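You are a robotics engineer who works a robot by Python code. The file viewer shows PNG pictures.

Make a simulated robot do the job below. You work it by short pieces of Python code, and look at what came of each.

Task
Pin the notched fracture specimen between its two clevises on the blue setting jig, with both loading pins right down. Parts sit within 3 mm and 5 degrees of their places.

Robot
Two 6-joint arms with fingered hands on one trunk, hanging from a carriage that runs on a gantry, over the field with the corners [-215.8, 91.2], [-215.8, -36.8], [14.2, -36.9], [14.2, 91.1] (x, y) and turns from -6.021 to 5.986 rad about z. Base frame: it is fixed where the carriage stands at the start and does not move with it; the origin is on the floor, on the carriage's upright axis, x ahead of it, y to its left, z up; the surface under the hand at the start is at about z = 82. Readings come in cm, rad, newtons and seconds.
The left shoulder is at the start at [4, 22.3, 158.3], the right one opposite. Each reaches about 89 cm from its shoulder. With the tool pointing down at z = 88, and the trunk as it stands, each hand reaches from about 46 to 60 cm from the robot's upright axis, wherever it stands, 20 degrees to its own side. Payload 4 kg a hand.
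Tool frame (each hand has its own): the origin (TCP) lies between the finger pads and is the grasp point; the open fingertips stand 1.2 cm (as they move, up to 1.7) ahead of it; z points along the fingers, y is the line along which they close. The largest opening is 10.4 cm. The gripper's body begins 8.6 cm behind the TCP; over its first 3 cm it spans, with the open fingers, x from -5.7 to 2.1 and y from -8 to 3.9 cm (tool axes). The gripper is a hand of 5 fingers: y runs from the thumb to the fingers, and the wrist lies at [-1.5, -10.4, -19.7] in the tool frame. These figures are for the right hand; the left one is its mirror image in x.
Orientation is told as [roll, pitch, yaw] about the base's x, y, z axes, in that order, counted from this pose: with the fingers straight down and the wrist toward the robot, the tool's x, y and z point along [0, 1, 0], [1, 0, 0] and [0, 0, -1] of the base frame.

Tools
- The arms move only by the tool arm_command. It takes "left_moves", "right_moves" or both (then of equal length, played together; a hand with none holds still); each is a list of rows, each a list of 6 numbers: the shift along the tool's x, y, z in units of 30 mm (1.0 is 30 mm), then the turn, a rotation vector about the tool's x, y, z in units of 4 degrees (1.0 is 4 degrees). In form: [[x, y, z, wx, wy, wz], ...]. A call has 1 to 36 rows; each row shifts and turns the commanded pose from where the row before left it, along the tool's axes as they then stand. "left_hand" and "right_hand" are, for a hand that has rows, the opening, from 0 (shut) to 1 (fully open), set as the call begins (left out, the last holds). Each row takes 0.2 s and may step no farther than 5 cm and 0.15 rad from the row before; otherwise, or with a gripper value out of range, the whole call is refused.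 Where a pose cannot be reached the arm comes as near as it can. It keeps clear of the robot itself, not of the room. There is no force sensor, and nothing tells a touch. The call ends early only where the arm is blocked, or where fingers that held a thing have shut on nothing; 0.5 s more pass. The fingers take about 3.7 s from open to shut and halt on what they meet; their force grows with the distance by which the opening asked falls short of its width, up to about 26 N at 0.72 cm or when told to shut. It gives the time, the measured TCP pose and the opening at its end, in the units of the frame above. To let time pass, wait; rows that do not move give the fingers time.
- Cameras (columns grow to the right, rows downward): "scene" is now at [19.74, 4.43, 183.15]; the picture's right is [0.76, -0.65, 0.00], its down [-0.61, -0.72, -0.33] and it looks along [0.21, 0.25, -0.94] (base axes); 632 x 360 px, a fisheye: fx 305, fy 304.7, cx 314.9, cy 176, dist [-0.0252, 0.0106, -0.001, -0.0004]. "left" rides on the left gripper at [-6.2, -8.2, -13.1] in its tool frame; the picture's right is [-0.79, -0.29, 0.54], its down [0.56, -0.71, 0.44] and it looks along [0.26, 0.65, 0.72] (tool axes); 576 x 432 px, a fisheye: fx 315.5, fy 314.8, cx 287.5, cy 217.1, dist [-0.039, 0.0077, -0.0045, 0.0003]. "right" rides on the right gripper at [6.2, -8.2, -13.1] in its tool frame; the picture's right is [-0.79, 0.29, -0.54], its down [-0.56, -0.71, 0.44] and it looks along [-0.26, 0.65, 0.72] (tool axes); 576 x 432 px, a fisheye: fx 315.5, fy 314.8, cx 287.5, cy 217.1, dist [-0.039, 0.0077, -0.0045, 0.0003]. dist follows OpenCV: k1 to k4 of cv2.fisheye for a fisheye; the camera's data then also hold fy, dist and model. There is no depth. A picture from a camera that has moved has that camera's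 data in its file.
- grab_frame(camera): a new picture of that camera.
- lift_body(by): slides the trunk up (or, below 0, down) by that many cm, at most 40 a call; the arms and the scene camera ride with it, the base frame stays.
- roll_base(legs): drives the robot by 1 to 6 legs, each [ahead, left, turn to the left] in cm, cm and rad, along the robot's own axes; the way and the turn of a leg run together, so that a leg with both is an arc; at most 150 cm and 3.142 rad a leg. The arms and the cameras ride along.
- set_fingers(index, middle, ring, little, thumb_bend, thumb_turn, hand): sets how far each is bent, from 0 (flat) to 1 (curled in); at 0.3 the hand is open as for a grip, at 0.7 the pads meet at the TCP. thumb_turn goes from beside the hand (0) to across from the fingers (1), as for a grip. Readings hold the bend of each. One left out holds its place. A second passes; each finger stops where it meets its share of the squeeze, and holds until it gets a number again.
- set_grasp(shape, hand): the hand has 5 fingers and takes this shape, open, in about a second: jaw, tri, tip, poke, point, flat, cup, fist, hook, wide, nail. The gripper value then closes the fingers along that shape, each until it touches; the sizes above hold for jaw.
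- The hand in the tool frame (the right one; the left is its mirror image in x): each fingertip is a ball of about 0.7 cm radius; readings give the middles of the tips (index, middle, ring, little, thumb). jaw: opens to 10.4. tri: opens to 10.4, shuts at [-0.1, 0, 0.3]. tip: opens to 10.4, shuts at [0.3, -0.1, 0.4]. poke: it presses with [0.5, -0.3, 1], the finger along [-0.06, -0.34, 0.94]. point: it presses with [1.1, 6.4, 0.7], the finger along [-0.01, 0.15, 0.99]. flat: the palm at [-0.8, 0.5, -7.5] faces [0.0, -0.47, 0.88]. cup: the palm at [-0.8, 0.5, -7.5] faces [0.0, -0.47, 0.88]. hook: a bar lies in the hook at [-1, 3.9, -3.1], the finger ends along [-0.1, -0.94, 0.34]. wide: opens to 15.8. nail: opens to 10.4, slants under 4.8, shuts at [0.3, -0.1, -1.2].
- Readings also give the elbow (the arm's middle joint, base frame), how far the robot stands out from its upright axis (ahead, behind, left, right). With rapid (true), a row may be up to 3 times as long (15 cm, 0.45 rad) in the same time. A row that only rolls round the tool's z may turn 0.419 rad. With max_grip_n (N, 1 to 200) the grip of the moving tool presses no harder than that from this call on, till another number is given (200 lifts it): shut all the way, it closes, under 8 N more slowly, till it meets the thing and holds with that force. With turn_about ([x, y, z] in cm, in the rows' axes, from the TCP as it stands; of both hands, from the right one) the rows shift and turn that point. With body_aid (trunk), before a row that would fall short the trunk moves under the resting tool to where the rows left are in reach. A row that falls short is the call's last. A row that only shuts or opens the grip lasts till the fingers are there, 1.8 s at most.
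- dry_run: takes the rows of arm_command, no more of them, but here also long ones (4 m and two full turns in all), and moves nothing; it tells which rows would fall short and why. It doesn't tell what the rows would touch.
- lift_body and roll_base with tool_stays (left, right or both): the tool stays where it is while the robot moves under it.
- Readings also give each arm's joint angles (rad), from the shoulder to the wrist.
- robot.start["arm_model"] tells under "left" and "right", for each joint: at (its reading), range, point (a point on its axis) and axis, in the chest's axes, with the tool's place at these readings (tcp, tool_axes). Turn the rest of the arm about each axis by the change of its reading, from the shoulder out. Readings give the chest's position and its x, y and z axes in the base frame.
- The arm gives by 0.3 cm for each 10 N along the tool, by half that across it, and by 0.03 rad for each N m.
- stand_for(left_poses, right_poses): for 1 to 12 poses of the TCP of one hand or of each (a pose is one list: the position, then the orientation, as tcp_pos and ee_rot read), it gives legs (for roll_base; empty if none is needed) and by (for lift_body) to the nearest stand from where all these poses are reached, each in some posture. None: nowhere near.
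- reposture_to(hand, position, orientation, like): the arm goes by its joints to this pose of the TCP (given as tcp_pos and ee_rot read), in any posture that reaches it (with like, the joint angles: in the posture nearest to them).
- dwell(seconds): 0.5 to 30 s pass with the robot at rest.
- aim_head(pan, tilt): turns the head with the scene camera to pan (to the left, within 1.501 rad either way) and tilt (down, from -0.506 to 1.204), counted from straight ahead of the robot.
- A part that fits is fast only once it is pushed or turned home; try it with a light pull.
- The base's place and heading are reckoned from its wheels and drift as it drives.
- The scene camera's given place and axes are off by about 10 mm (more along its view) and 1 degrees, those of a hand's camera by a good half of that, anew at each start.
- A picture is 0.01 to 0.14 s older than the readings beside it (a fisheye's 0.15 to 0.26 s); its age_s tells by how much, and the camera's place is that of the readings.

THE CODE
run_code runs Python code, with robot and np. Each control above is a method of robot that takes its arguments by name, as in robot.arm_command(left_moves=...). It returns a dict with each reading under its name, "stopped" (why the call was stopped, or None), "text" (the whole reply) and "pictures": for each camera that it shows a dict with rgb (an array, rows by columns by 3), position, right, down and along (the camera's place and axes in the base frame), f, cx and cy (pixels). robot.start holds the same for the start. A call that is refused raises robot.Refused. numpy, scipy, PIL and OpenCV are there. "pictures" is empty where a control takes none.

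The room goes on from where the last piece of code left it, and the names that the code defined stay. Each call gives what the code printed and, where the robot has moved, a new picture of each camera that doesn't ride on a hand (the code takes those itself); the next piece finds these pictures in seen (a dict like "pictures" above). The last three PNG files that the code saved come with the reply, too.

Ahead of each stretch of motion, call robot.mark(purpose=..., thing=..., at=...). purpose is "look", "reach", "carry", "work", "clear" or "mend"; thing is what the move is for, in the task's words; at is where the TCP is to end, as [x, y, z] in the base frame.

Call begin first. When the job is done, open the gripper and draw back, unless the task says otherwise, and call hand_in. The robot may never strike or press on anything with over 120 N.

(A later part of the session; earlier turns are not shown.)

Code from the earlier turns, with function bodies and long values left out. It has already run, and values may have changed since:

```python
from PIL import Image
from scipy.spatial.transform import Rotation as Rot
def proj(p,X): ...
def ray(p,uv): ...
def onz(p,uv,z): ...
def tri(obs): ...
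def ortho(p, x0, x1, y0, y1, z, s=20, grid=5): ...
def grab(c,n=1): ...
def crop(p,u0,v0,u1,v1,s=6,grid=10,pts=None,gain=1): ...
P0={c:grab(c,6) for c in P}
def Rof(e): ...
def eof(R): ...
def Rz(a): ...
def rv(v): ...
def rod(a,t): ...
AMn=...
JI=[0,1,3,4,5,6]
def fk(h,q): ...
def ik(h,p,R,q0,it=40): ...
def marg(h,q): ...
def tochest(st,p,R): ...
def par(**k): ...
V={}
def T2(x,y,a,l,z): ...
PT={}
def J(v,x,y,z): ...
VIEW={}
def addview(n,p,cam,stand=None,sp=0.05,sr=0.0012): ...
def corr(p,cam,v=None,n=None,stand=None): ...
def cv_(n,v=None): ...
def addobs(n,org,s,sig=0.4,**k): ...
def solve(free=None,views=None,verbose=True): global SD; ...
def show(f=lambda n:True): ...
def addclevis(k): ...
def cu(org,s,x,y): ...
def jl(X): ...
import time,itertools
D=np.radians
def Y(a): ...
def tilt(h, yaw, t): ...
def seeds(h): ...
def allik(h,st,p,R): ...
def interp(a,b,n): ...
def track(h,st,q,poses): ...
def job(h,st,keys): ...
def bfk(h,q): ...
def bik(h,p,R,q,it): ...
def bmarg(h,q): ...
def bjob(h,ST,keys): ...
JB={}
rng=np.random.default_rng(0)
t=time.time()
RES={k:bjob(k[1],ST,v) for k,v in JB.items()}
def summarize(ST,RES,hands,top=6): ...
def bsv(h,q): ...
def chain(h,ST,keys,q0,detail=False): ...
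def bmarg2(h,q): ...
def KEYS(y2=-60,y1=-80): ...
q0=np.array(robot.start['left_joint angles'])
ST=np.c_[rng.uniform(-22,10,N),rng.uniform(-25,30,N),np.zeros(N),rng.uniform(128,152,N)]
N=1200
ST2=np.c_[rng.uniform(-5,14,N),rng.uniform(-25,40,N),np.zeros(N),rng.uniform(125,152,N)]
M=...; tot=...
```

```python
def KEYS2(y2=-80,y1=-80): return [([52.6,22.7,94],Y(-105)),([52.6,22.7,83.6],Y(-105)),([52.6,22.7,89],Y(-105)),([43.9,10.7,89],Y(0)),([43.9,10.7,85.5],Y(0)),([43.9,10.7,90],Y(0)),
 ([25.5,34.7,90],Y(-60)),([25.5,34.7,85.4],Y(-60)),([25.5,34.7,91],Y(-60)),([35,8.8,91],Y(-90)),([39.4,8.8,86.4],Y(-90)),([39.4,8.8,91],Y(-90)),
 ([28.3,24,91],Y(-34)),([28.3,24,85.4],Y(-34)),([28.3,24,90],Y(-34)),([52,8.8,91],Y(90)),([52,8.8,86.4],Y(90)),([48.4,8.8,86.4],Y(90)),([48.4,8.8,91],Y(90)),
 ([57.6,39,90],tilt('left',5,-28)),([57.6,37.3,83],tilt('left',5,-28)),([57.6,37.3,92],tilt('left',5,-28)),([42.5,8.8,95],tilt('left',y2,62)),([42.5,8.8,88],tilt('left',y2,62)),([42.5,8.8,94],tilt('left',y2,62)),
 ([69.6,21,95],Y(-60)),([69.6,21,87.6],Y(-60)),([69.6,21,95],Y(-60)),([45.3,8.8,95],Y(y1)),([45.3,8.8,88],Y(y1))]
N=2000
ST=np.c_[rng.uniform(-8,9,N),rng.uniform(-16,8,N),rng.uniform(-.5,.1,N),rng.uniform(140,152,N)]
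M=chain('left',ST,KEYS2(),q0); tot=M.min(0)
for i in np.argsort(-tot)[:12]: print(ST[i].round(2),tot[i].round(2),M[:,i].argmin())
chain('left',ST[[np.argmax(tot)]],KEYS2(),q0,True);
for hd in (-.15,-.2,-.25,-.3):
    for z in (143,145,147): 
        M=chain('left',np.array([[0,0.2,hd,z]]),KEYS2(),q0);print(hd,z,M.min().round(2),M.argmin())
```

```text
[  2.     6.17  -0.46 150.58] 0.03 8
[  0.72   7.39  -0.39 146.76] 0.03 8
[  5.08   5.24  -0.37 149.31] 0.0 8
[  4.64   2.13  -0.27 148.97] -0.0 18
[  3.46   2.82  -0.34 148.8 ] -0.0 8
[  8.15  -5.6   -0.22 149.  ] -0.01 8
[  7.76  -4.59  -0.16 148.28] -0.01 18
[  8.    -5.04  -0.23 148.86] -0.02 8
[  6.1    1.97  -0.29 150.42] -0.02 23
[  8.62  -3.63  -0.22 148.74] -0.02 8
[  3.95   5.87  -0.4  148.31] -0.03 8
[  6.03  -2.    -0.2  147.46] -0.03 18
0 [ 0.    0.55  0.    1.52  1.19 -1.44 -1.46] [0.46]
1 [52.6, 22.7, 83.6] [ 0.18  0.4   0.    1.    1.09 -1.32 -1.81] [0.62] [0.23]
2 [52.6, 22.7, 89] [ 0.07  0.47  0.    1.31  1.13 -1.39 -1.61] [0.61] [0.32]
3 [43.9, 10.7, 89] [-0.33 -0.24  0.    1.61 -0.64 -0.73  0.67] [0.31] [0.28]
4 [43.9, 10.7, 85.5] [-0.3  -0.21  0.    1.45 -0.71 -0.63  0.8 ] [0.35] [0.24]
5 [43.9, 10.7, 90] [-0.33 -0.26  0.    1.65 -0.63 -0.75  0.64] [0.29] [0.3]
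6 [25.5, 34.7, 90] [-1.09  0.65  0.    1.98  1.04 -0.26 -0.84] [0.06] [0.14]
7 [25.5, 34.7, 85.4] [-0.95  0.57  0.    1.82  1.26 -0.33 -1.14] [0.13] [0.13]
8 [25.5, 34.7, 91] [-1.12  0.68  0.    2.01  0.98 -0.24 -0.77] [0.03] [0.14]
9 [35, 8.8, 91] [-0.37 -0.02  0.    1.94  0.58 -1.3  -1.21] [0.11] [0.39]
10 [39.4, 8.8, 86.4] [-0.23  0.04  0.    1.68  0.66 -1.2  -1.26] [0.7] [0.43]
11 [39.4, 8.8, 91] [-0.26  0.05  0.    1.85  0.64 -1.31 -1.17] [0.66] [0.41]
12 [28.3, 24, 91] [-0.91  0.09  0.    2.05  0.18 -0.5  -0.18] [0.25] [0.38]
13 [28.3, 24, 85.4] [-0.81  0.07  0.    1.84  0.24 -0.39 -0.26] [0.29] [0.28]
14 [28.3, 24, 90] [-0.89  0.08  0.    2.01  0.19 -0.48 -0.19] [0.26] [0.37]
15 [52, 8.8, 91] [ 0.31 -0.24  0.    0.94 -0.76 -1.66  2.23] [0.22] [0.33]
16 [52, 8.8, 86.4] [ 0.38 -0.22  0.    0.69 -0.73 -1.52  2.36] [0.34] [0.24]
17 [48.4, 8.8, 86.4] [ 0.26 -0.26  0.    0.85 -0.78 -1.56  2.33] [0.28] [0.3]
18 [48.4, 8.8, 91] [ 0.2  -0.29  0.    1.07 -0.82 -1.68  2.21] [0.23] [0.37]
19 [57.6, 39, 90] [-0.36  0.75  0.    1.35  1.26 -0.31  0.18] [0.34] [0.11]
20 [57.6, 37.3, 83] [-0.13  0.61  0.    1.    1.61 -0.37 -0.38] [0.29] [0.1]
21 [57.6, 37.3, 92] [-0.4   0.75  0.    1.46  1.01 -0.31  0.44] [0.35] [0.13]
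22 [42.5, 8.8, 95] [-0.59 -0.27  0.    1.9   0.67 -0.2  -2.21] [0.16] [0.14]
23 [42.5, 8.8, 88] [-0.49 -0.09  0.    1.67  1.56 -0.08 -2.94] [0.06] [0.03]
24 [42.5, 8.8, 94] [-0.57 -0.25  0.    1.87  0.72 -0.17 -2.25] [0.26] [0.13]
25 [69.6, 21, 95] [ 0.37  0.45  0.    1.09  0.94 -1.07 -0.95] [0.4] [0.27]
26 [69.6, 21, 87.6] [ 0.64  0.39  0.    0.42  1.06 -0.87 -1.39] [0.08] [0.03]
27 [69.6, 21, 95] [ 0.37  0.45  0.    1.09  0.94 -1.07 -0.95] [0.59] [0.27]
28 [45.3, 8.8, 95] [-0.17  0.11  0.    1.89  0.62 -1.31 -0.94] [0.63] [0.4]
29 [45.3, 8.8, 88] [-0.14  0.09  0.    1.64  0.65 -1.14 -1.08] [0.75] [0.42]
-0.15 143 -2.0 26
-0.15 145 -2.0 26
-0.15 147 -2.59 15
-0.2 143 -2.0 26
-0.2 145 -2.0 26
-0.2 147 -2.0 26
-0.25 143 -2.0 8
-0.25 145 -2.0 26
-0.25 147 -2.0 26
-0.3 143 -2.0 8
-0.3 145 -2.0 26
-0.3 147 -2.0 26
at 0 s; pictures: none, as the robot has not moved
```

```python
G=np.array([[x,y,hd,z] for x in (-12,-8,-4,0) for y in (-4,0,4) for hd in (-.15,-.25,-.35,-.45) for z in (136,139,142,145)],float)
M=chain('left',G,KEYS2()[:15],q0); tot=M.min(0)
for i in np.argsort(-tot)[:14]: print(G[i].round(2),tot[i].round(2),M[:,i].argmin())
print()
G=np.array([[x,y,hd,z] for x in (-8,-4,0,4,8) for y in (-12,-8,-4,0,4) for hd in (-.15,-.25,-.35,-.45) for z in (139,142,145,148)],float)
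qq=np.array([-0.26,0.05,0,1.85,0.64,-1.31,-1.17])
for sl in (slice(11,19),slice(11,30),slice(19,30)):
    M=chain('left',G,KEYS2()[sl],qq); tot=M.min(0)
    for i in np.argsort(-tot)[:6]: print(sl,G[i].round(2),tot[i].round(2),M[:,i].argmin()+sl.start)
```

```text
[  0.    -4.    -0.15 145.  ] 0.09 8
[  0.     0.    -0.15 145.  ] 0.07 5
[ -4.     4.    -0.25 142.  ] 0.05 8
[ -4.     4.    -0.35 145.  ] 0.02 8
[  0.     4.    -0.25 145.  ] 0.02 5
[ -8.     4.    -0.35 142.  ] -0.04 8
[  0.     0.    -0.25 145.  ] -0.05 8
[  0.     0.    -0.15 142.  ] -0.07 8
[  0.     4.    -0.35 145.  ] -0.07 8
[  0.     4.    -0.25 142.  ] -0.08 8
[ -4.     4.    -0.15 142.  ] -0.1 5
[ -4.     0.    -0.35 145.  ] -0.1 8
[ -4.     4.    -0.45 145.  ] -0.11 8
[  0.     4.    -0.15 145.  ] -0.14 5

slice(11, 19, None) [ -4.   -12.    -0.15 148.  ] 0.44 16
slice(11, 19, None) [ -8.    -8.    -0.25 145.  ] 0.37 18
slice(11, 19, None) [ -4.   -12.    -0.15 145.  ] 0.36 12
slice(11, 19, None) [ -8.   -12.    -0.15 142.  ] 0.36 11
slice(11, 19, None) [ -4.     0.    -0.35 148.  ] 0.35 12
slice(11, 19, None) [ -4.    -8.    -0.25 148.  ] 0.34 12
slice(11, 30, None) [  0.     4.    -0.45 145.  ] 0.17 12
slice(11, 30, None) [  4.     0.    -0.35 148.  ] 0.15 12
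slice(11, 30, None) [  4.     4.    -0.45 148.  ] 0.13 12
slice(11, 30, None) [  0.     0.    -0.35 142.  ] 0.12 12
slice(11, 30, None) [  4.    -4.    -0.25 145.  ] 0.12 12
slice(11, 30, None) [  0.     4.    -0.45 142.  ] 0.11 12
slice(19, 30, None) [  4.     0.    -0.35 145.  ] 0.36 19
slice(19, 30, None) [  8.    -4.    -0.15 145.  ] 0.34 22
slice(19, 30, None) [  0.     0.    -0.35 142.  ] 0.33 22
slice(19, 30, None) [  8.    -8.    -0.15 145.  ] 0.33 22
slice(19, 30, None) [  8.    -4.    -0.25 145.  ] 0.32 22
slice(19, 30, None) [  4.    -4.    -0.25 145.  ] 0.31 26
at 0 s; pictures: none, as the robot has not moved
```

```python
G=np.array([[x,y,hd,z] for x in (-12,-8,-4,0,4) for y in (-20,-16,-12,-8,-4,0,4) for hd in (.1,0,-.1,-.2,-.3) for z in (142,145,148,151,154)],float)
M=chain('left',G,KEYS2()[:19],q0)
for sl in (slice(0,19),slice(0,12)):
    tot=M[sl].min(0)
    for i in np.argsort(-tot)[:10]: print(G[i].round(2),tot[i].round(2),M[sl,i].argmin())
    print()
tot=M.min(0)
chain('left',G[[np.argmax(tot)]],KEYS2()[:19],q0,True);
```

```text
[ -4.    4.   -0.3 145. ] 0.12 8
[  0.    4.   -0.3 148. ] 0.09 18
[  4.    0.   -0.3 151. ] 0.08 8
[  4.   -4.   -0.3 151. ] 0.07 8
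[  4.   -8.   -0.2 148. ] 0.06 8
[  4.    4.   -0.3 154. ] 0.06 1
[  0.   -4.   -0.3 148. ] 0.05 8
[  4.   -4.   -0.2 148. ] 0.05 8
[  4.   -8.   -0.1 145. ] 0.04 8
[  0.    0.   -0.3 148. ] 0.04 8

[  4.   -4.   -0.1 148. ] 0.19 5
[  4.    0.   -0.2 151. ] 0.19 5
[  4.    4.   -0.3 151. ] 0.13 5
[  0.    4.   -0.3 148. ] 0.13 8
[ -4.    4.   -0.3 145. ] 0.12 8
[  4.    0.   -0.2 148. ] 0.09 8
[  4.    0.   -0.3 151. ] 0.08 8
[  4.   -4.   -0.3 151. ] 0.07 8
[  0.    0.   -0.2 145. ] 0.06 8
[  4.   -8.   -0.2 148. ] 0.06 8

0 [ 0.4   0.39  0.    1.26  1.01 -1.71 -1.57] [0.3]
1 [52.6, 22.7, 83.6] [ 0.59  0.3   0.    0.62  0.9  -1.44 -1.94] [0.31] [0.1]
2 [52.6, 22.7, 89] [ 0.44  0.35  0.    1.04  0.95 -1.61 -1.71] [0.4] [0.25]
3 [43.9, 10.7, 89] [-0.13 -0.28  0.    1.66 -0.49 -0.91  0.35] [0.25] [0.36]
4 [43.9, 10.7, 85.5] [-0.12 -0.25  0.    1.53 -0.51 -0.8   0.43] [0.28] [0.33]
5 [43.9, 10.7, 90] [-0.13 -0.29  0.    1.69 -0.48 -0.94  0.33] [0.23] [0.37]
6 [25.5, 34.7, 90] [-0.99  0.97  0.    2.08  1.02 -0.35 -0.59] [0.17] [0.17]
7 [25.5, 34.7, 85.4] [-0.82  0.78  0.    1.93  1.16 -0.51 -0.89] [0.25] [0.2]
8 [25.5, 34.7, 91] [-1.03  1.02  0.    2.1   0.94 -0.3  -0.49] [0.12] [0.15]
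9 [35, 8.8, 91] [-0.13 -0.03  0.    1.92  0.58 -1.58 -1.21] [0.27] [0.39]
10 [39.4, 8.8, 86.4] [ 0.    0.01  0.    1.64  0.63 -1.45 -1.29] [0.49] [0.46]
11 [39.4, 8.8, 91] [-0.01  0.01  0.    1.79  0.63 -1.57 -1.2 ] [0.44] [0.43]
12 [28.3, 24, 91] [-0.71  0.25  0.    2.19  0.31 -0.82 -0.2 ] [0.32] [0.34]
13 [28.3, 24, 85.4] [-0.65  0.19  0.    2.    0.35 -0.71 -0.32] [0.42] [0.38]
14 [28.3, 24, 90] [-0.7   0.24  0.    2.16  0.32 -0.8  -0.22] [0.36] [0.36]
15 [52, 8.8, 91] [ 0.54 -0.29  0.    0.75 -0.81 -1.66  2.13] [0.16] [0.26]
16 [52, 8.8, 86.4] [ 0.62 -0.26  0.    0.46 -0.77 -1.5   2.28] [0.26] [0.16]
17 [48.4, 8.8, 86.4] [ 0.45 -0.3   0.    0.73 -0.83 -1.58  2.21] [0.2] [0.25]
18 [48.4, 8.8, 91] [ 0.41 -0.33  0.    0.94 -0.87 -1.7   2.09] [0.15] [0.33]
at 0 s; pictures: none, as the robot has not moved
```

```python
def rows_for(start,poses):
    p,R=np.array(start[0],float),start[1];rows=[]
    for p2,R2 in poses:
        rows.append(list(np.r_[R.T@(np.array(p2)-p)/3,Rot.from_matrix(R.T@R2).as_rotvec()/D(4)])); p,R=np.array(p2,float),R2
    return rows
last=robot.start
def pose(h,r=None): r=r or last; return np.array(r[h+'_tcp_pos']),Rof(r[h+'_ee_rot'])
def stand(r=None): r=r or last; return np.r_[r['chest position'][:2],r['robot x, y, heading'][2],r['chest position'][2]]
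def dry(h,st,keys):
    s0=stand();ps=[]
    for p,R in keys:
        pc,Rc=tochest(st,p,R); ps.append((Rz(s0[2])@pc+s0[[0,1,3]],Rz(s0[2])@Rc))
    try: return robot.dry_run(**{h+'_moves':rows_for(pose(h),ps)})['text']
    except robot.Refused as e: return 'refused '+str(e)
for st in [(-4,4,-.3,145),(0,.2,-.15,146),(4,-4,-.1,148)]:
    print(st,dry('left',st,KEYS2()[:19]))
for st in [(4,0,-.35,145),(0,0,-.35,142),(8,-4,-.25,145)]:
    print(st,dry('left',st,KEYS2()[18:]))
```

```text
(-4, 4, -0.3, 145) left hand would fall short: row 4, 5, 6, 16, 17, 18, 19 (row 4: the arm would meet the robot's body; short by 1.2 cm and 0.14 rad; no clear posture reaches the last pose from here; it does with the tool turned by [-0.244, -0.07, 0.0] rad about the base axes; with body_aid the robot looks for a place from which the rows are in reach)
left fingertips at the last pose, as now bent (base frame): [[47.9, 26.1, 104.0], [45.9, 25.6, 103.9], [43.9, 25.0, 104.3], [41.7, 23.9, 106.1], [50.4, 14.6, 104.1]]
(0, 0.2, -0.15, 146) left hand would fall short: row 4, 5, 6, 7, 16, 17, 18, 19 (row 4: the arm would meet the robot's body; short by 2.3 cm and 0.279 rad; no clear posture reaches the last pose from here; it does with the tool turned by [-0.314, -0.419, 0.0] rad about the base axes; with body_aid the robot looks for a place from which the rows are in reach)
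left fingertips at the last pose, as now bent (base frame): [[46.8, 21.8, 103.0], [44.7, 21.6, 102.9], [42.6, 21.3, 103.3], [40.3, 20.6, 105.1], [47.4, 10.1, 103.1]]
(4, -4, -0.1, 148) left hand would fall short: row 4, 5, 6, 16, 17, 18, 19 (row 4: the arm would meet the robot's body; short by 1.4 cm and 0.175 rad; no clear posture reaches the last pose from here; it does with the tool turned by [-0.262, -0.017, 0.0] rad about the base axes; with body_aid the robot looks for a place from which the rows are in reach)
left fingertips at the last pose, as now bent (base frame): [[43.4, 23.3, 101.0], [41.3, 23.1, 100.9], [39.2, 22.9, 101.3], [36.8, 22.3, 103.1], [43.5, 11.5, 101.1]]
(4, 0, -0.35, 145) left hand would fall short: row 1, 2, 5, 7 (row 1: the arm would meet the robot's body; short by 7.7 cm and 0.681 rad; another posture of the arm reaches the last pose; with body_aid the robot looks for a place from which the rows are in reach)
left fingertips at the last pose, as now bent (base frame): [[37.7, 17.1, 101.0], [39.6, 18.0, 100.9], [41.4, 19.1, 101.3], [43.3, 20.6, 103.1], [32.8, 27.7, 101.1]]
(0, 0, -0.35, 142) left hand would fall short: row 1, 2, 5, 7 (row 1: the arm would meet the robot's body; short by 6.0 cm and 0.559 rad; another posture of the arm reaches the last pose; with body_aid the robot looks for a place from which the rows are in reach)
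left fingertips at the last pose, as now bent (base frame): [[41.5, 18.4, 104.0], [43.3, 19.4, 103.9], [45.1, 20.5, 104.3], [47.0, 22.0, 106.1], [36.6, 29.1, 104.1]]
(8, -4, -0.25, 145) left hand would fall short: row 1, 2 (row 1: the arm would meet the robot's body; short by 8.9 cm and 0.698 rad; another posture of the arm reaches the last pose; with body_aid the robot looks for a place from which the rows are in reach)
left fingertips at the last pose, as now bent (base frame): [[34.3, 16.1, 101.0], [36.3, 16.9, 100.9], [38.2, 17.7, 101.3], [40.2, 19.1, 103.1], [30.5, 27.2, 101.1]]
at 0 s; pictures: scene
```

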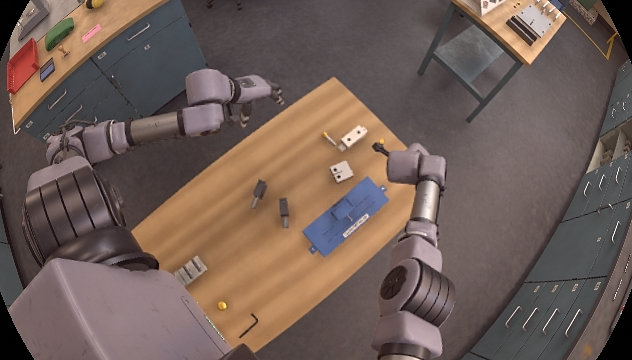

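```python
s0=stand()
for pit,el in [(-.9,2.0),(-.5,1.8),(-.15,1.6),(.2,1.1),(.5,.6)]:
    out=[]
    for rl in (.1,0,-.05,-.1,-.15,-.2,-.25,-.3):
        p,R,_,_=fk('left',np.array([pit,rl,0,el,0.2,-.9,0]))
        t=dry('left',s0,[(Rz(s0[2])@p+s0[[0,1,3]],Rz(s0[2])@R)]); out.append((rl,'X' if 'fall short' in t and 'would fall' in t else 'ok'))
    print(pit,out)
print(t)
```

```text
-0.9 [(0.1, 'ok'), (0, 'ok'), (-0.05, 'ok'), (-0.1, 'ok'), (-0.15, 'ok'), (-0.2, 'X'), (-0.25, 'X'), (-0.3, 'X')]
-0.5 [(0.1, 'ok'), (0, 'ok'), (-0.05, 'ok'), (-0.1, 'ok'), (-0.15, 'ok'), (-0.2, 'X'), (-0.25, 'X'), (-0.3, 'X')]
-0.15 [(0.1, 'ok'), (0, 'ok'), (-0.05, 'ok'), (-0.1, 'ok'), (-0.15, 'ok'), (-0.2, 'ok'), (-0.25, 'X'), (-0.3, 'X')]
0.2 [(0.1, 'ok'), (0, 'ok'), (-0.05, 'ok'), (-0.1, 'ok'), (-0.15, 'ok'), (-0.2, 'ok'), (-0.25, 'X'), (-0.3, 'X')]
0.5 [(0.1, 'ok'), (0, 'ok'), (-0.05, 'ok'), (-0.1, 'ok'), (-0.15, 'ok'), (-0.2, 'ok'), (-0.25, 'X'), (-0.3, 'X')]
left hand would fall short: row 1 (row 1: the arm would meet the robot's body; short by 14.0 cm and 0.192 rad; another posture of the arm reaches the last pose; with body_aid the robot looks for a place from which the rows are in reach)
left fingertips at the last pose, as now bent (base frame): [[53.2, -3.4, 91.0], [53.4, -1.6, 90.0], [53.6, 0.4, 89.4], [54.2, 3.4, 90.0], [43.0, 0.4, 95.3]]
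at 0 s; pictures: scene
```

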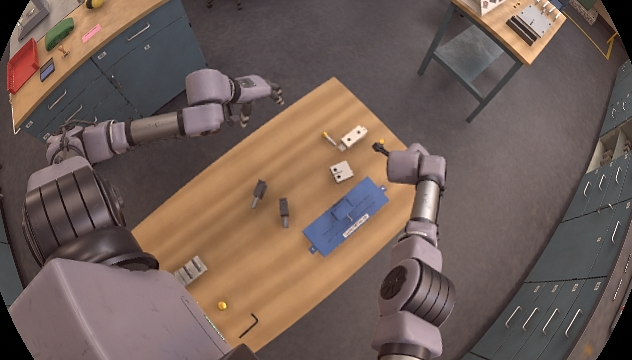

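```python
def bmarg2(h,q):
    r=AMn[h]['rng'][JI].copy(); r[1,0]=-.19; m=np.minimum(q[:,JI]-r[:,0],r[:,1]-q[:,JI]); m[:,1]*=2
    return m.min(1)
K=KEYS2();Kspec=K[:6];KA=K[6:12];KB=K[12:19];Kp2=K[19:25];Kp1=K[25:]
N=2500
G=np.c_[rng.uniform(-14,14,N),rng.uniform(-25,20,N),rng.uniform(-.8,.2,N),rng.uniform(138,154,N)]
qq=np.array([-0.26,0.25,0,1.85,0.3,-1.0,-.3])
for nm,ks,qs in [('spec+B',Kspec+KB,q0),('A+pins',KA+Kp2+Kp1,qq),('spec+A',Kspec+KA,q0),('B+pins',KB+Kp2+Kp1,qq),('A',KA,qq),('pins',KA[3:]+Kp2+Kp1,qq)]:
    M=chain('left',G,ks,qs)[1:]; tot=M.min(0)
    for i in np.argsort(-tot)[:5]: print(nm,G[i].round(2),tot[i].round(2),M[:,i].argmin()+1)
```

```text
spec+B [ -8.57   9.52  -0.64 147.27] 0.23 12
spec+B [ -6.77   8.59  -0.65 147.83] 0.21 12
spec+B [ -5.     9.94  -0.71 148.26] 0.17 12
spec+B [ -6.12  10.1   -0.66 147.32] 0.17 9
spec+B [ -2.19  10.43  -0.74 151.93] 0.17 7
A+pins [  8.42  -2.71  -0.14 149.23] 0.05 13
A+pins [ 10.58  -3.57  -0.06 148.92] 0.03 9
A+pins [  0.27  18.16  -0.71 148.94] 0.01 12
A+pins [ 11.68  -9.94   0.18 140.88] 0.01 5
A+pins [ 12.27  -7.52   0.13 144.54] -0.02 15
spec+A [  9.89 -15.37   0.07 145.49] 0.17 1
spec+A [ 13.71 -22.2    0.15 142.95] 0.13 2
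spec+A [ 12.04 -18.59   0.04 145.05] 0.11 8
spec+A [-11.74  18.98  -0.71 144.15] 0.09 8
spec+A [  1.46  -0.03  -0.37 151.99] 0.09 5
B+pins [  2.56  -7.49  -0.31 143.46] -0.05 6
B+pins [ -1.46   5.33  -0.52 146.3 ] -0.09 10
B+pins [-10.29  14.82  -0.68 138.12] -0.09 10
B+pins [  1.5   -1.34  -0.35 145.06] -0.18 6
B+pins [ -4.4    8.25  -0.53 144.  ] -0.18 10
A [-12.21  -5.46  -0.3  153.29] 0.63 2
A [-11.6   -5.19  -0.23 152.13] 0.59 3
A [-11.51  -9.56  -0.2  152.14] 0.58 3
A [ -6.79 -13.92  -0.23 152.46] 0.58 1
A [ -7.38 -14.19  -0.21 150.71] 0.58 5
pins [  8.47  -9.27  -0.2  143.98] 0.29 6
pins [  7.85  -6.36  -0.2  146.6 ] 0.26 7
pins [  8.5  -11.85  -0.14 142.11] 0.25 6
pins [ 12.13  -7.85  -0.06 143.25] 0.24 6
pins [  4.21  -4.9   -0.28 141.44] 0.23 6
at 0 s; pictures: none, as the robot has not moved
```

```python
Kspec=[([52.6,22.7,94],Y(-15)),([52.6,22.7,84.4],Y(-15)),([52.6,22.7,89],Y(-15)),([43.9,10.7,89],Y(90)),([43.9,10.7,86.4],Y(90)),([43.9,10.7,90],Y(90))]
N=2500
G=np.c_[rng.uniform(-16,6,N),rng.uniform(-25,10,N),rng.uniform(-.7,0,N),rng.uniform(142,154,N)]
for nm,ks,qs in [('spec+B+A',Kspec+KB+KA,q0)]:
    M=chain('left',G,ks,qs); tot=M.min(0)
    for i in np.argsort(-tot)[:12]: print(nm,G[i].round(2),tot[i].round(2),M[:,i].argmin())
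chain('left',G[[np.argmax(tot)]],ks,q0,True);
print(dry('left',G[np.argmax(tot)],ks))
```

```text
spec+B+A [ -8.21 -16.06  -0.24 146.94] 0.33 13
spec+B+A [ -7.67 -18.43  -0.17 146.63] 0.33 12
spec+B+A [ -3.82 -19.83  -0.2  150.52] 0.31 13
spec+B+A [ -8.17 -15.82  -0.27 147.61] 0.31 13
spec+B+A [ -4.44 -13.94  -0.26 151.04] 0.3 12
spec+B+A [ -7.66 -18.17  -0.23 146.58] 0.3 6
spec+B+A [ -4.21 -17.97  -0.26 152.08] 0.29 13
spec+B+A [ -2.9  -18.16  -0.24 152.61] 0.29 13
spec+B+A [ -5.4  -18.84  -0.25 149.97] 0.28 6
spec+B+A [ -9.   -22.57  -0.13 143.56] 0.28 1
spec+B+A [ -0.08 -17.3   -0.22 151.93] 0.28 6
spec+B+A [ -3.69 -21.82  -0.17 148.82] 0.28 6
0 [ 0.12  0.6   0.    1.34  0.72 -0.86 -0.21] [0.49]
1 [52.6, 22.7, 84.4] [ 0.29  0.48  0.    0.89  0.82 -0.65 -0.54] [0.57] [0.19]
2 [52.6, 22.7, 89] [ 0.19  0.53  0.    1.14  0.75 -0.76 -0.35] [0.7] [0.26]
3 [43.9, 10.7, 89] [ 0.24  0.01  0.    1.13 -0.62 -1.55  1.88] [0.39] [0.39]
4 [43.9, 10.7, 86.4] [ 0.26  0.01  0.    1.02 -0.62 -1.47  1.93] [0.39] [0.36]
5 [43.9, 10.7, 90] [ 0.23  0.01  0.    1.17 -0.62 -1.58  1.86] [0.39] [0.41]
6 [28.3, 24, 91] [-0.8   0.98  0.    1.84  0.96 -0.3  -0.22] [0.35] [0.14]
7 [28.3, 24, 85.4] [-0.61  0.78  0.    1.66  1.16 -0.43 -0.61] [0.45] [0.17]
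8 [28.3, 24, 90] [-0.76  0.94  0.    1.81  1.01 -0.33 -0.31] [0.39] [0.15]
9 [52, 8.8, 91] [ 0.53  0.01  0.    0.76 -0.62 -1.48  1.92] [0.39] [0.26]
10 [52, 8.8, 86.4] [ 0.62  0.01  0.    0.43 -0.65 -1.29  2.07] [0.39] [0.14]
11 [48.4, 8.8, 86.4] [ 0.44 -0.01  0.    0.75 -0.64 -1.41  1.99] [0.37] [0.26]
12 [48.4, 8.8, 91] [ 0.39 -0.01  0.    0.98 -0.63 -1.55  1.88] [0.36] [0.34]
13 [25.5, 34.7, 90] [-0.66  1.17  0.    1.34  2.27 -0.74 -1.76] [0.33] [0.2]
14 [25.5, 34.7, 85.4] [-0.45  0.97  0.    1.17  2.03 -0.88 -1.77] [0.6] [0.22]
15 [25.5, 34.7, 91] [-0.71  1.22  0.    1.37  2.35 -0.71 -1.79] [0.44] [0.18]
16 [35, 8.8, 91] [-0.1   0.54  0.    1.68  1.16 -1.39 -1.34] [0.48] [0.4]
17 [39.4, 8.8, 86.4] [ 0.11  0.43  0.    1.33  1.08 -1.4  -1.53] [0.6] [0.34]
18 [39.4, 8.8, 91] [ 0.06  0.49  0.    1.52  1.13 -1.45 -1.4 ] [0.56] [0.38]
every row is in reach
left fingertips at the last pose, as now bent (base frame): [[40.7, 29.6, 102.0], [42.8, 30.0, 101.9], [44.9, 30.5, 102.3], [47.1, 31.4, 104.1], [39.1, 41.2, 102.1]]
at 0 s; pictures: scene
```

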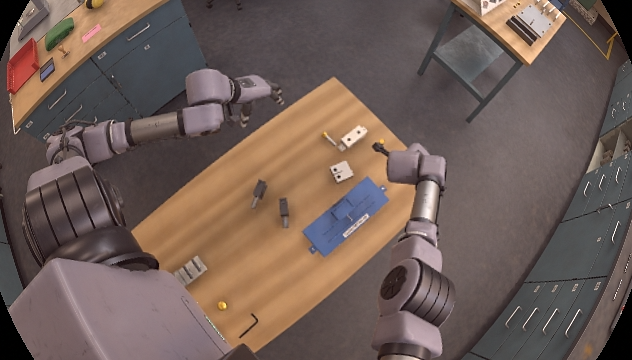

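```python
ST1=np.array([-7,-14,-.27,147.]);STP=np.array([7.5,-8,-.22,144.])
print(chain('left',ST1[None],Kspec+KB+KA,q0).min(),chain('left',STP[None],KA[3:]+Kp2+Kp1,qq)[1:].min())
def camof(h,p,R):
    c=P0[h];p0,R0_=pose(h,robot.start);T=R@R0_.T
    q=dict(c);q.update(position=np.array(p)+T@(c['position']-p0),right=T@c['right'],down=T@c['down'],along=T@c['along']);return q
qr=np.array(robot.start['right_joint angles'])
for pc,yw in itertools.product([(45,-5,-48),(40,-5,-50),(45,-12,-48),(52,-8,-48),(35,-8,-50)],(60,80,100)):
    p=Rz(ST1[2])@pc+ST1[[0,1,3]];R=Rz(ST1[2])@Y(yw)
    m=chain('right',ST1[None],[(p,R)],qr,True)
    p2=Rz(STP[2])@pc+STP[[0,1,3]];R2=Rz(STP[2])@Y(yw)
    print('   ',pc,yw,p.round(0),proj(camof('right',p,R),[44,9,87]).round(),proj(camof('right',p2,R2),[44,9,87]).round(),camof('right',p2,R2)['position'].round())
```

```text
-2.0 0.2965157173460806
0 [ 1.59 -0.18  0.   -1.19  1.68 -0.48 -2.44] [-1.23]
    (45, -5, -48) 60 [ 35. -31.  99.] [199.  39.] [120.  42.] [ 40. -25. 109.]
0 [ 1.57 -0.21  0.   -1.08  1.26 -0.63 -2.29] [-2.]
    (45, -5, -48) 80 [ 35. -31.  99.] [276.  71.] [202.  52.] [ 41. -28. 109.]
0 [ 1.54 -0.24  0.   -0.95  0.96 -0.81 -2.28] [-2.]
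    (45, -5, -48) 100 [ 35. -31.  99.] [341. 120.] [275.  81.] [ 44. -31. 109.]
0 [ 1.5  -0.36  0.   -1.58 -0.6   0.69 -0.11] [-1.61]
    (40, -5, -50) 60 [ 30. -29.  97.] [233.  39.] [163.  38.] [ 35. -23. 107.]
0 [ 1.54 -0.2   0.   -1.19  1.45 -0.59 -2.54] [-2.]
    (40, -5, -50) 80 [ 30. -29.  97.] [307.  79.] [241.  58.] [ 36. -27. 107.]
0 [ 1.52 -0.25  0.   -1.08  1.1  -0.73 -2.45] [-2.]
    (40, -5, -50) 100 [ 30. -29.  97.] [369. 133.] [309.  95.] [ 39. -30. 107.]
0 [ 1.59 -0.02  0.   -1.22  1.56 -0.54 -2.48] [-1.25]
    (45, -12, -48) 60 [ 33. -38.  99.] [202.  20.] [133.  17.] [ 38. -31. 109.]
0 [ 1.58 -0.05  0.   -1.1   1.18 -0.69 -2.37] [-2.]
    (45, -12, -48) 80 [ 33. -38.  99.] [283.  56.] [219.  34.] [ 40. -35. 109.]
0 [ 1.54 -0.09  0.   -0.98  0.91 -0.86 -2.37] [-2.]
    (45, -12, -48) 100 [ 33. -38.  99.] [351. 108.] [295.  71.] [ 42. -38. 109.]
0 [ 1.55 -0.14  0.   -0.96  1.28 -0.51 -2.04] [-2.]
    (52, -8, -48) 60 [ 41. -36.  99.] [161.  19.] [78. 21.] [ 46. -29. 109.]
0 [ 1.57  0.08  0.   -0.85  2.1  -0.04 -3.01] [-2.]
    (52, -8, -48) 80 [ 41. -36.  99.] [245.  44.] [169.  23.] [ 47. -32. 109.]
0 [ 1.54  0.13  0.   -1.    2.79  0.06 -4.05] [-2.]
    (52, -8, -48) 100 [ 41. -36.  99.] [318.  88.] [251.  48.] [ 50. -35. 109.]
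0 [ 1.47 -0.33  0.   -1.73 -0.53  0.83 -0.25] [-1.76]
    (35, -8, -50) 60 [ 25. -31.  97.] [259.  40.] [202.  37.] [ 30. -25. 107.]
0 [ 1.53 -0.11  0.   -1.35  1.61 -0.61 -2.84] [-1.39]
    (35, -8, -50) 80 [ 25. -31.  97.] [331.  87.] [278.  67.] [ 31. -29. 107.]
0 [ 1.54 -0.18  0.   -1.26  1.22 -0.69 -2.69] [-2.]
    (35, -8, -50) 100 [ 25. -31.  97.] [391. 147.] [342. 113.] [ 33. -31. 107.]
at 0 s; pictures: none, as the robot has not moved
```

```python
chain('left',ST1[None],Kspec+KB+KA,q0,True)
for pc,yw in itertools.product([(45,-5,-48),(45,-12,-48),(52,-5,-44),(38,-10,-50)],(60,85)):
    p=Rz(ST1[2])@pc+ST1[[0,1,3]];R=Rz(ST1[2])@Y(yw)
    m=chain('right',ST1[None],[(Rz(ST1[2])@[57,4,-52]+ST1[[0,1,3]],Rz(ST1[2])@Y(3)),(p,R)],qr,True)
    print('   ',pc,yw)
```

```text
0 [ 0.01  0.63  0.    1.45  0.68 -0.84 -0.08] [0.48]
1 [52.6, 22.7, 84.4] [ 0.16  0.49  0.    1.04  0.75 -0.64 -0.39] [0.68] [0.23]
2 [52.6, 22.7, 89] [ 0.07  0.55  0.    1.26  0.69 -0.75 -0.22] [0.78] [0.29]
3 [43.9, 10.7, 89] [ 0.19 -0.01  0.    1.2  -0.63 -1.59  1.9 ] [0.36] [0.42]
4 [43.9, 10.7, 86.4] [ 0.2  -0.01  0.    1.09 -0.63 -1.51  1.95] [0.36] [0.38]
5 [43.9, 10.7, 90] [ 0.18 -0.01  0.    1.24 -0.63 -1.61  1.88] [0.36] [0.43]
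6 [28.3, 24, 91] [-0.88  0.94  0.    1.88  0.73 -0.26 -0.02] [0.27] [0.14]
7 [28.3, 24, 85.4] [-0.69  0.75  0.    1.72  1.02 -0.37 -0.48] [0.37] [0.17]
8 [28.3, 24, 90] [-0.84  0.9   0.    1.86  0.8  -0.28 -0.12] [0.31] [0.15]
9 [52, 8.8, 91] [ 0.46 -0.    0.    0.87 -0.62 -1.54  1.93] [0.37] [0.3]
10 [52, 8.8, 86.4] [ 0.53 -0.    0.    0.6  -0.63 -1.37  2.05] [0.38] [0.2]
11 [48.4, 8.8, 86.4] [ 0.37 -0.02  0.    0.85 -0.64 -1.46  2.  ] [0.34] [0.3]
12 [48.4, 8.8, 91] [ 0.33 -0.02  0.    1.07 -0.64 -1.6   1.9 ] [0.34] [0.37]
13 [25.5, 34.7, 90] [-0.81  1.23  0.    1.42  2.46 -0.61 -1.86] [-2.] [0.17]
14 [25.5, 34.7, 85.4] [-0.6   1.01  0.    1.28  2.13 -0.75 -1.77] [0.45] [0.24]
15 [25.5, 34.7, 91] [-0.87  1.29  0.    1.44  2.57 -0.59 -1.92] [0.29] [0.14]
16 [35, 8.8, 91] [-0.18  0.54  0.    1.76  1.15 -1.34 -1.28] [0.33] [0.39]
17 [39.4, 8.8, 86.4] [ 0.02  0.43  0.    1.43  1.08 -1.36 -1.47] [0.65] [0.37]
18 [39.4, 8.8, 91] [-0.03  0.5   0.    1.61  1.13 -1.41 -1.33] [0.6] [0.4]
0 [ 1.35 -0.42  0.   -0.62  1.95  0.31 -1.73] [-0.66]
1 [ 35.03603315 -30.82176913  99.        ] [ 1.55 -0.31  0.   -1.5  -0.78  0.6   0.06] [-1.53] [0.25]
    (45, -5, -48) 60
0 [ 1.35 -0.42  0.   -0.62  1.95  0.31 -1.73] [-0.66]
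1 [ 35.03603315 -30.82176913  99.        ] [ 1.54 -0.17  0.   -1.39 -1.51  0.62  0.24] [-1.43] [0.2]
    (45, -5, -48) 85
0 [ 1.35 -0.42  0.   -0.62  1.95  0.31 -1.73] [-0.66]
1 [ 33.1689131  -37.56816541  99.        ] [ 1.56 -0.11  0.   -1.54 -0.95  0.64  0.02] [-1.58] [0.25]
    (45, -12, -48) 60
0 [ 1.35 -0.42  0.   -0.62  1.95  0.31 -1.73] [-0.66]
1 [ 33.1689131  -37.56816541  99.        ] [ 1.57 -0.06  0.   -1.08  1.1  -0.73 -2.36] [-2.] [0.3]
    (45, -12, -48) 85
0 [ 1.35 -0.42  0.   -0.62  1.95  0.31 -1.73] [-0.66]
1 [ 41.78242943 -32.68888919 103.        ] [ 1.66 -0.22  0.   -1.04  1.29 -0.5  -1.97] [-1.07] [0.2]
    (52, -5, -44) 60
0 [ 1.35 -0.42  0.   -0.62  1.95  0.31 -1.73] [-0.66]
1 [ 41.78242943 -32.68888919 103.        ] [ 1.6  -0.21  0.   -0.87  0.97 -0.78 -2.  ] [-2.] [0.3]
    (52, -5, -44) 85
0 [ 1.35 -0.42  0.   -0.62  1.95  0.31 -1.73] [-0.66]
1 [ 26.9559797  -33.77350356  97.        ] [ 1.49 -0.23  0.   -1.67 -0.66  0.77 -0.21] [-1.71] [0.31]
    (38, -10, -50) 60
0 [ 1.35 -0.42  0.   -0.62  1.95  0.31 -1.73] [-0.66]
1 [ 26.9559797  -33.77350356  97.        ] [ 1.5  -0.1   0.   -1.6  -1.26  0.66 -0.15] [-1.63] [0.23]
    (38, -10, -50) 85
at 0 s; pictures: none, as the robot has not moved
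```

```python
ST1=np.array([-7.5,-17,-.22,147.])
pc=np.array([42,-9,-46.]);
for q in allik('right',(0,0,0,0),pc,Y(80)): print(q.round(2))
def rep(r,h='left'):
    global last; last=r
    print('t',r['time'],'stopped',r['stopped'],'| pos',r[h+'_tcp_pos'],'rot',np.degrees(r[h+'_ee_rot']).round(1),'gap',r[h+'_finger_gap'],'q',r[h+'_joint angles'],'stand',stand().round(3))
robot.mark(purpose='reach',thing='notched fracture specimen',at=[52.6,22.7,84.4])
rep(robot.roll_base(legs=[[-5.8,-17.8,-.22]]))
```

```text
[ 0.12 -0.28  0.    1.87  0.37 -1.85 -1.25]
[ 0.14  0.07  0.    1.65 -2.44  1.64  1.84]
t 1.8 stopped None | pos [38.36, 17.49, 113.83] rot [  0.1   0.  -12.5] gap 10.36 q [-0.539, 0.949, 0.0, 2.096, 0.436, -0.806, 0.6] stand [ -7.78  -17.01   -0.219 158.33 ]
at 2 s; pictures: scene
```

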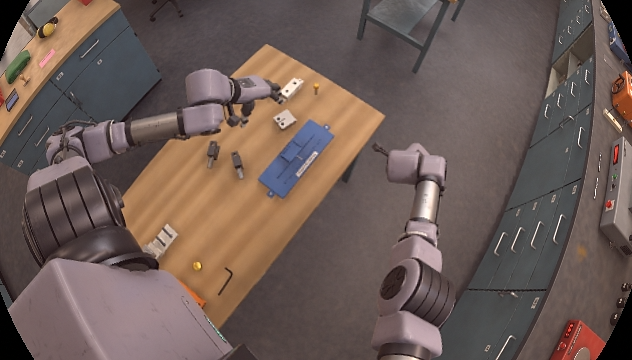

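```python
IM={}
def snap(n,cam,k=6):
    IM[n]=grab(cam,k); IM[n]['read']=last; IM[n]['cam']=cam; return IM[n]
snap('L1','left');snap('S1','scene')
s=stand();pc=np.array([44,-18,-47.])
qs=allik('right',(0,0,0,0),pc,Y(78));print([q.round(2) for q in qs])
p=Rz(s[2])@pc+s[[0,1,3]]
robot.mark(purpose='clear',thing='right arm out of the way of the jig',at=p.tolist())
rep(robot.reposture_to(hand='right',position=p.tolist(),orientation=[0,0,D(78)+s[2]],like=qs[0].tolist()),'right')
robot.mark(purpose='reach',thing='notched fracture specimen',at=[52.6,22.7,84.4])
rep(robot.lift_body(by=147-stand()[3]))
snap('L2','left');snap('S2','scene');snap('R2','right')
def full(n,f,s=2): Image.fromarray(IM[n]['rgb']).resize((IM[n]['rgb'].shape[1]*s,IM[n]['rgb'].shape[0]*s),Image.BICUBIC).save(f)
full('L1','a.png');full('L2','b.png');full('R2','c.png')
```

```text
[array([ 0.15,  0.04,  0.  ,  1.83,  0.69, -1.77, -1.15]), array([ 0.17,  0.29,  0.  ,  1.52, -2.22,  1.55,  1.8 ])]
t 6.0 stopped None | pos [31.23, -44.11, 111.43] rot [ 0.   0.2 65.5] gap 10.37 q [0.152, 0.045, 0.0, 1.838, 0.689, -1.778, -1.143] stand [ -7.8   -17.05   -0.219 158.3  ]
t 8.0 stopped None | pos [38.39, 17.26, 102.58] rot [  0.1   0.  -12.5] gap 10.36 q [-0.541, 0.951, 0.0, 2.096, 0.436, -0.805, 0.602] stand [ -7.73  -17.01   -0.219 146.98 ]
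at 8 s; pictures: scene, a.png, b.png, c.png
```

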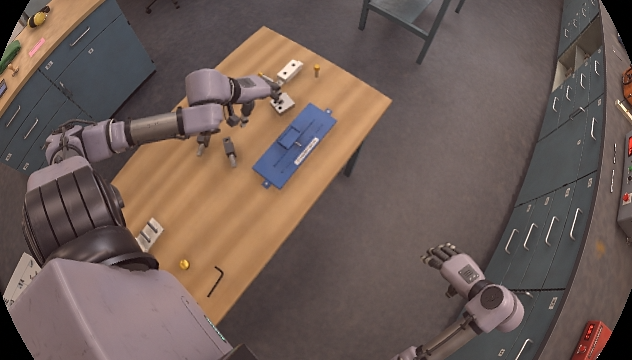

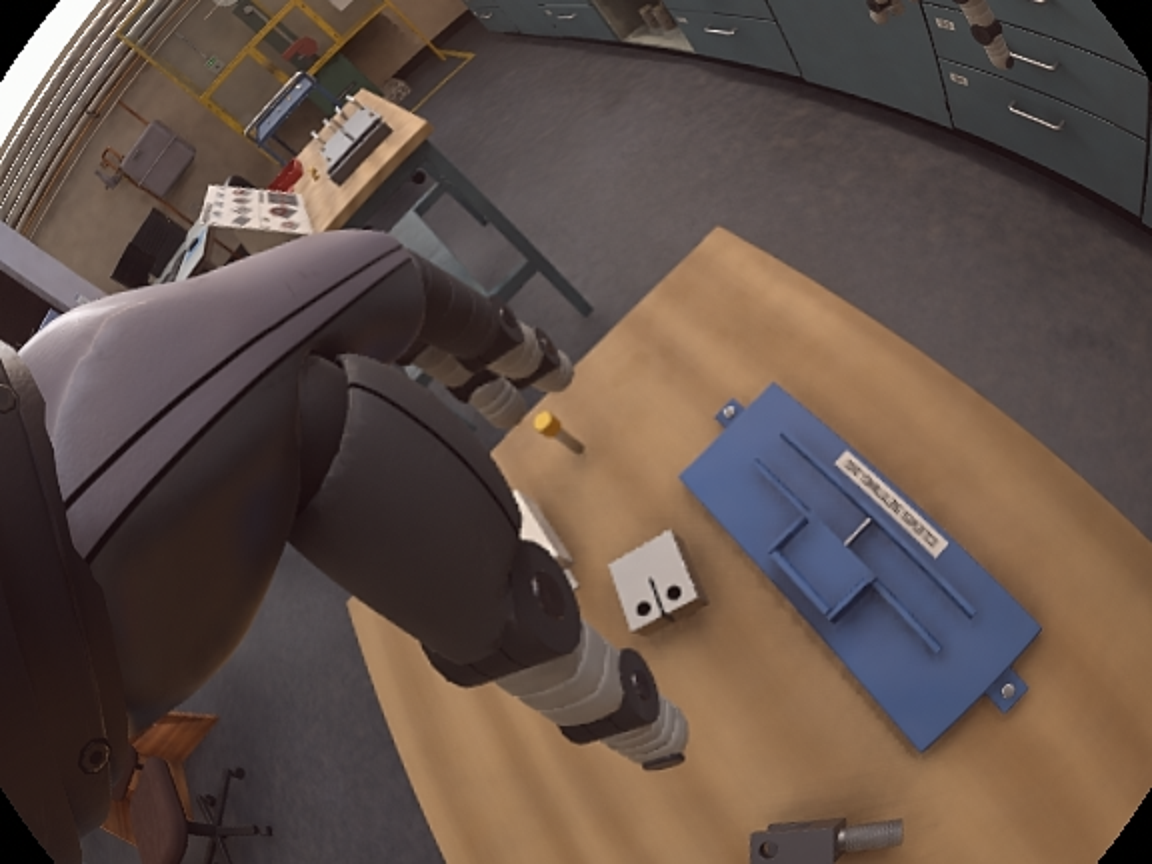

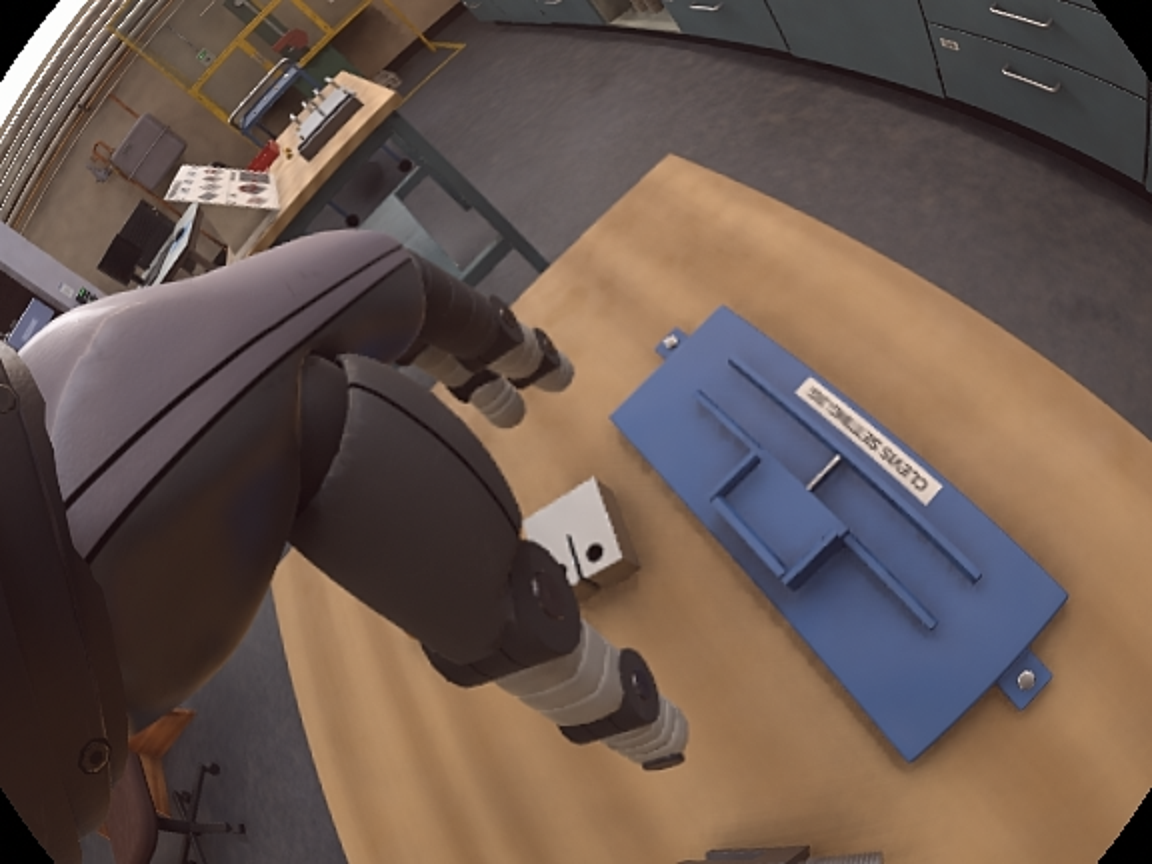

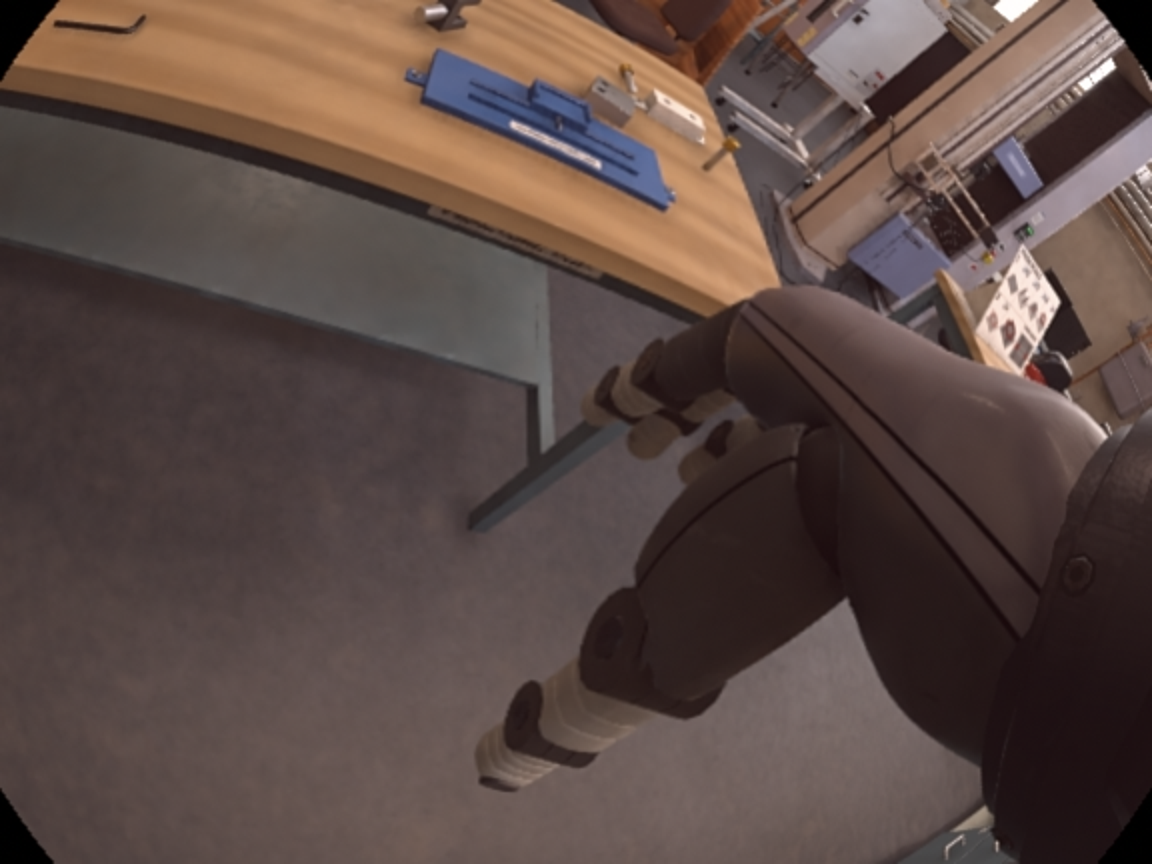

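```python
par(st0_x=(0,.4),st0_y=(0,.4),st0_a=(0,.005))
for n in ('S0','L0','R0'): addview(n,VIEW[n][0],VIEW[n][1],'st0',.08,.002)
def av(n,st=None): addview(n,IM[n],IM[n]['cam'],st,.08,.002)
for n in ('L1','L2','S1','S2','R2'): av(n)
crop(IM['L2'],335,170,500,325,8,grid=0,gain=1.4).save('a.png')
crop(IM['L2'],250,140,550,390,5,grid=0,gain=1.2,pts=[proj(cv_('L2'),f(V)) for f in PT.values()]).save('b.png')
crop(IM['R2'],190,0,380,115,8,grid=0,gain=1.4,pts=[proj(cv_('R2'),f(V)) for f in PT.values()]).save('c.png')
```

```text
at 8 s; pictures: a.png, b.png, c.png
```

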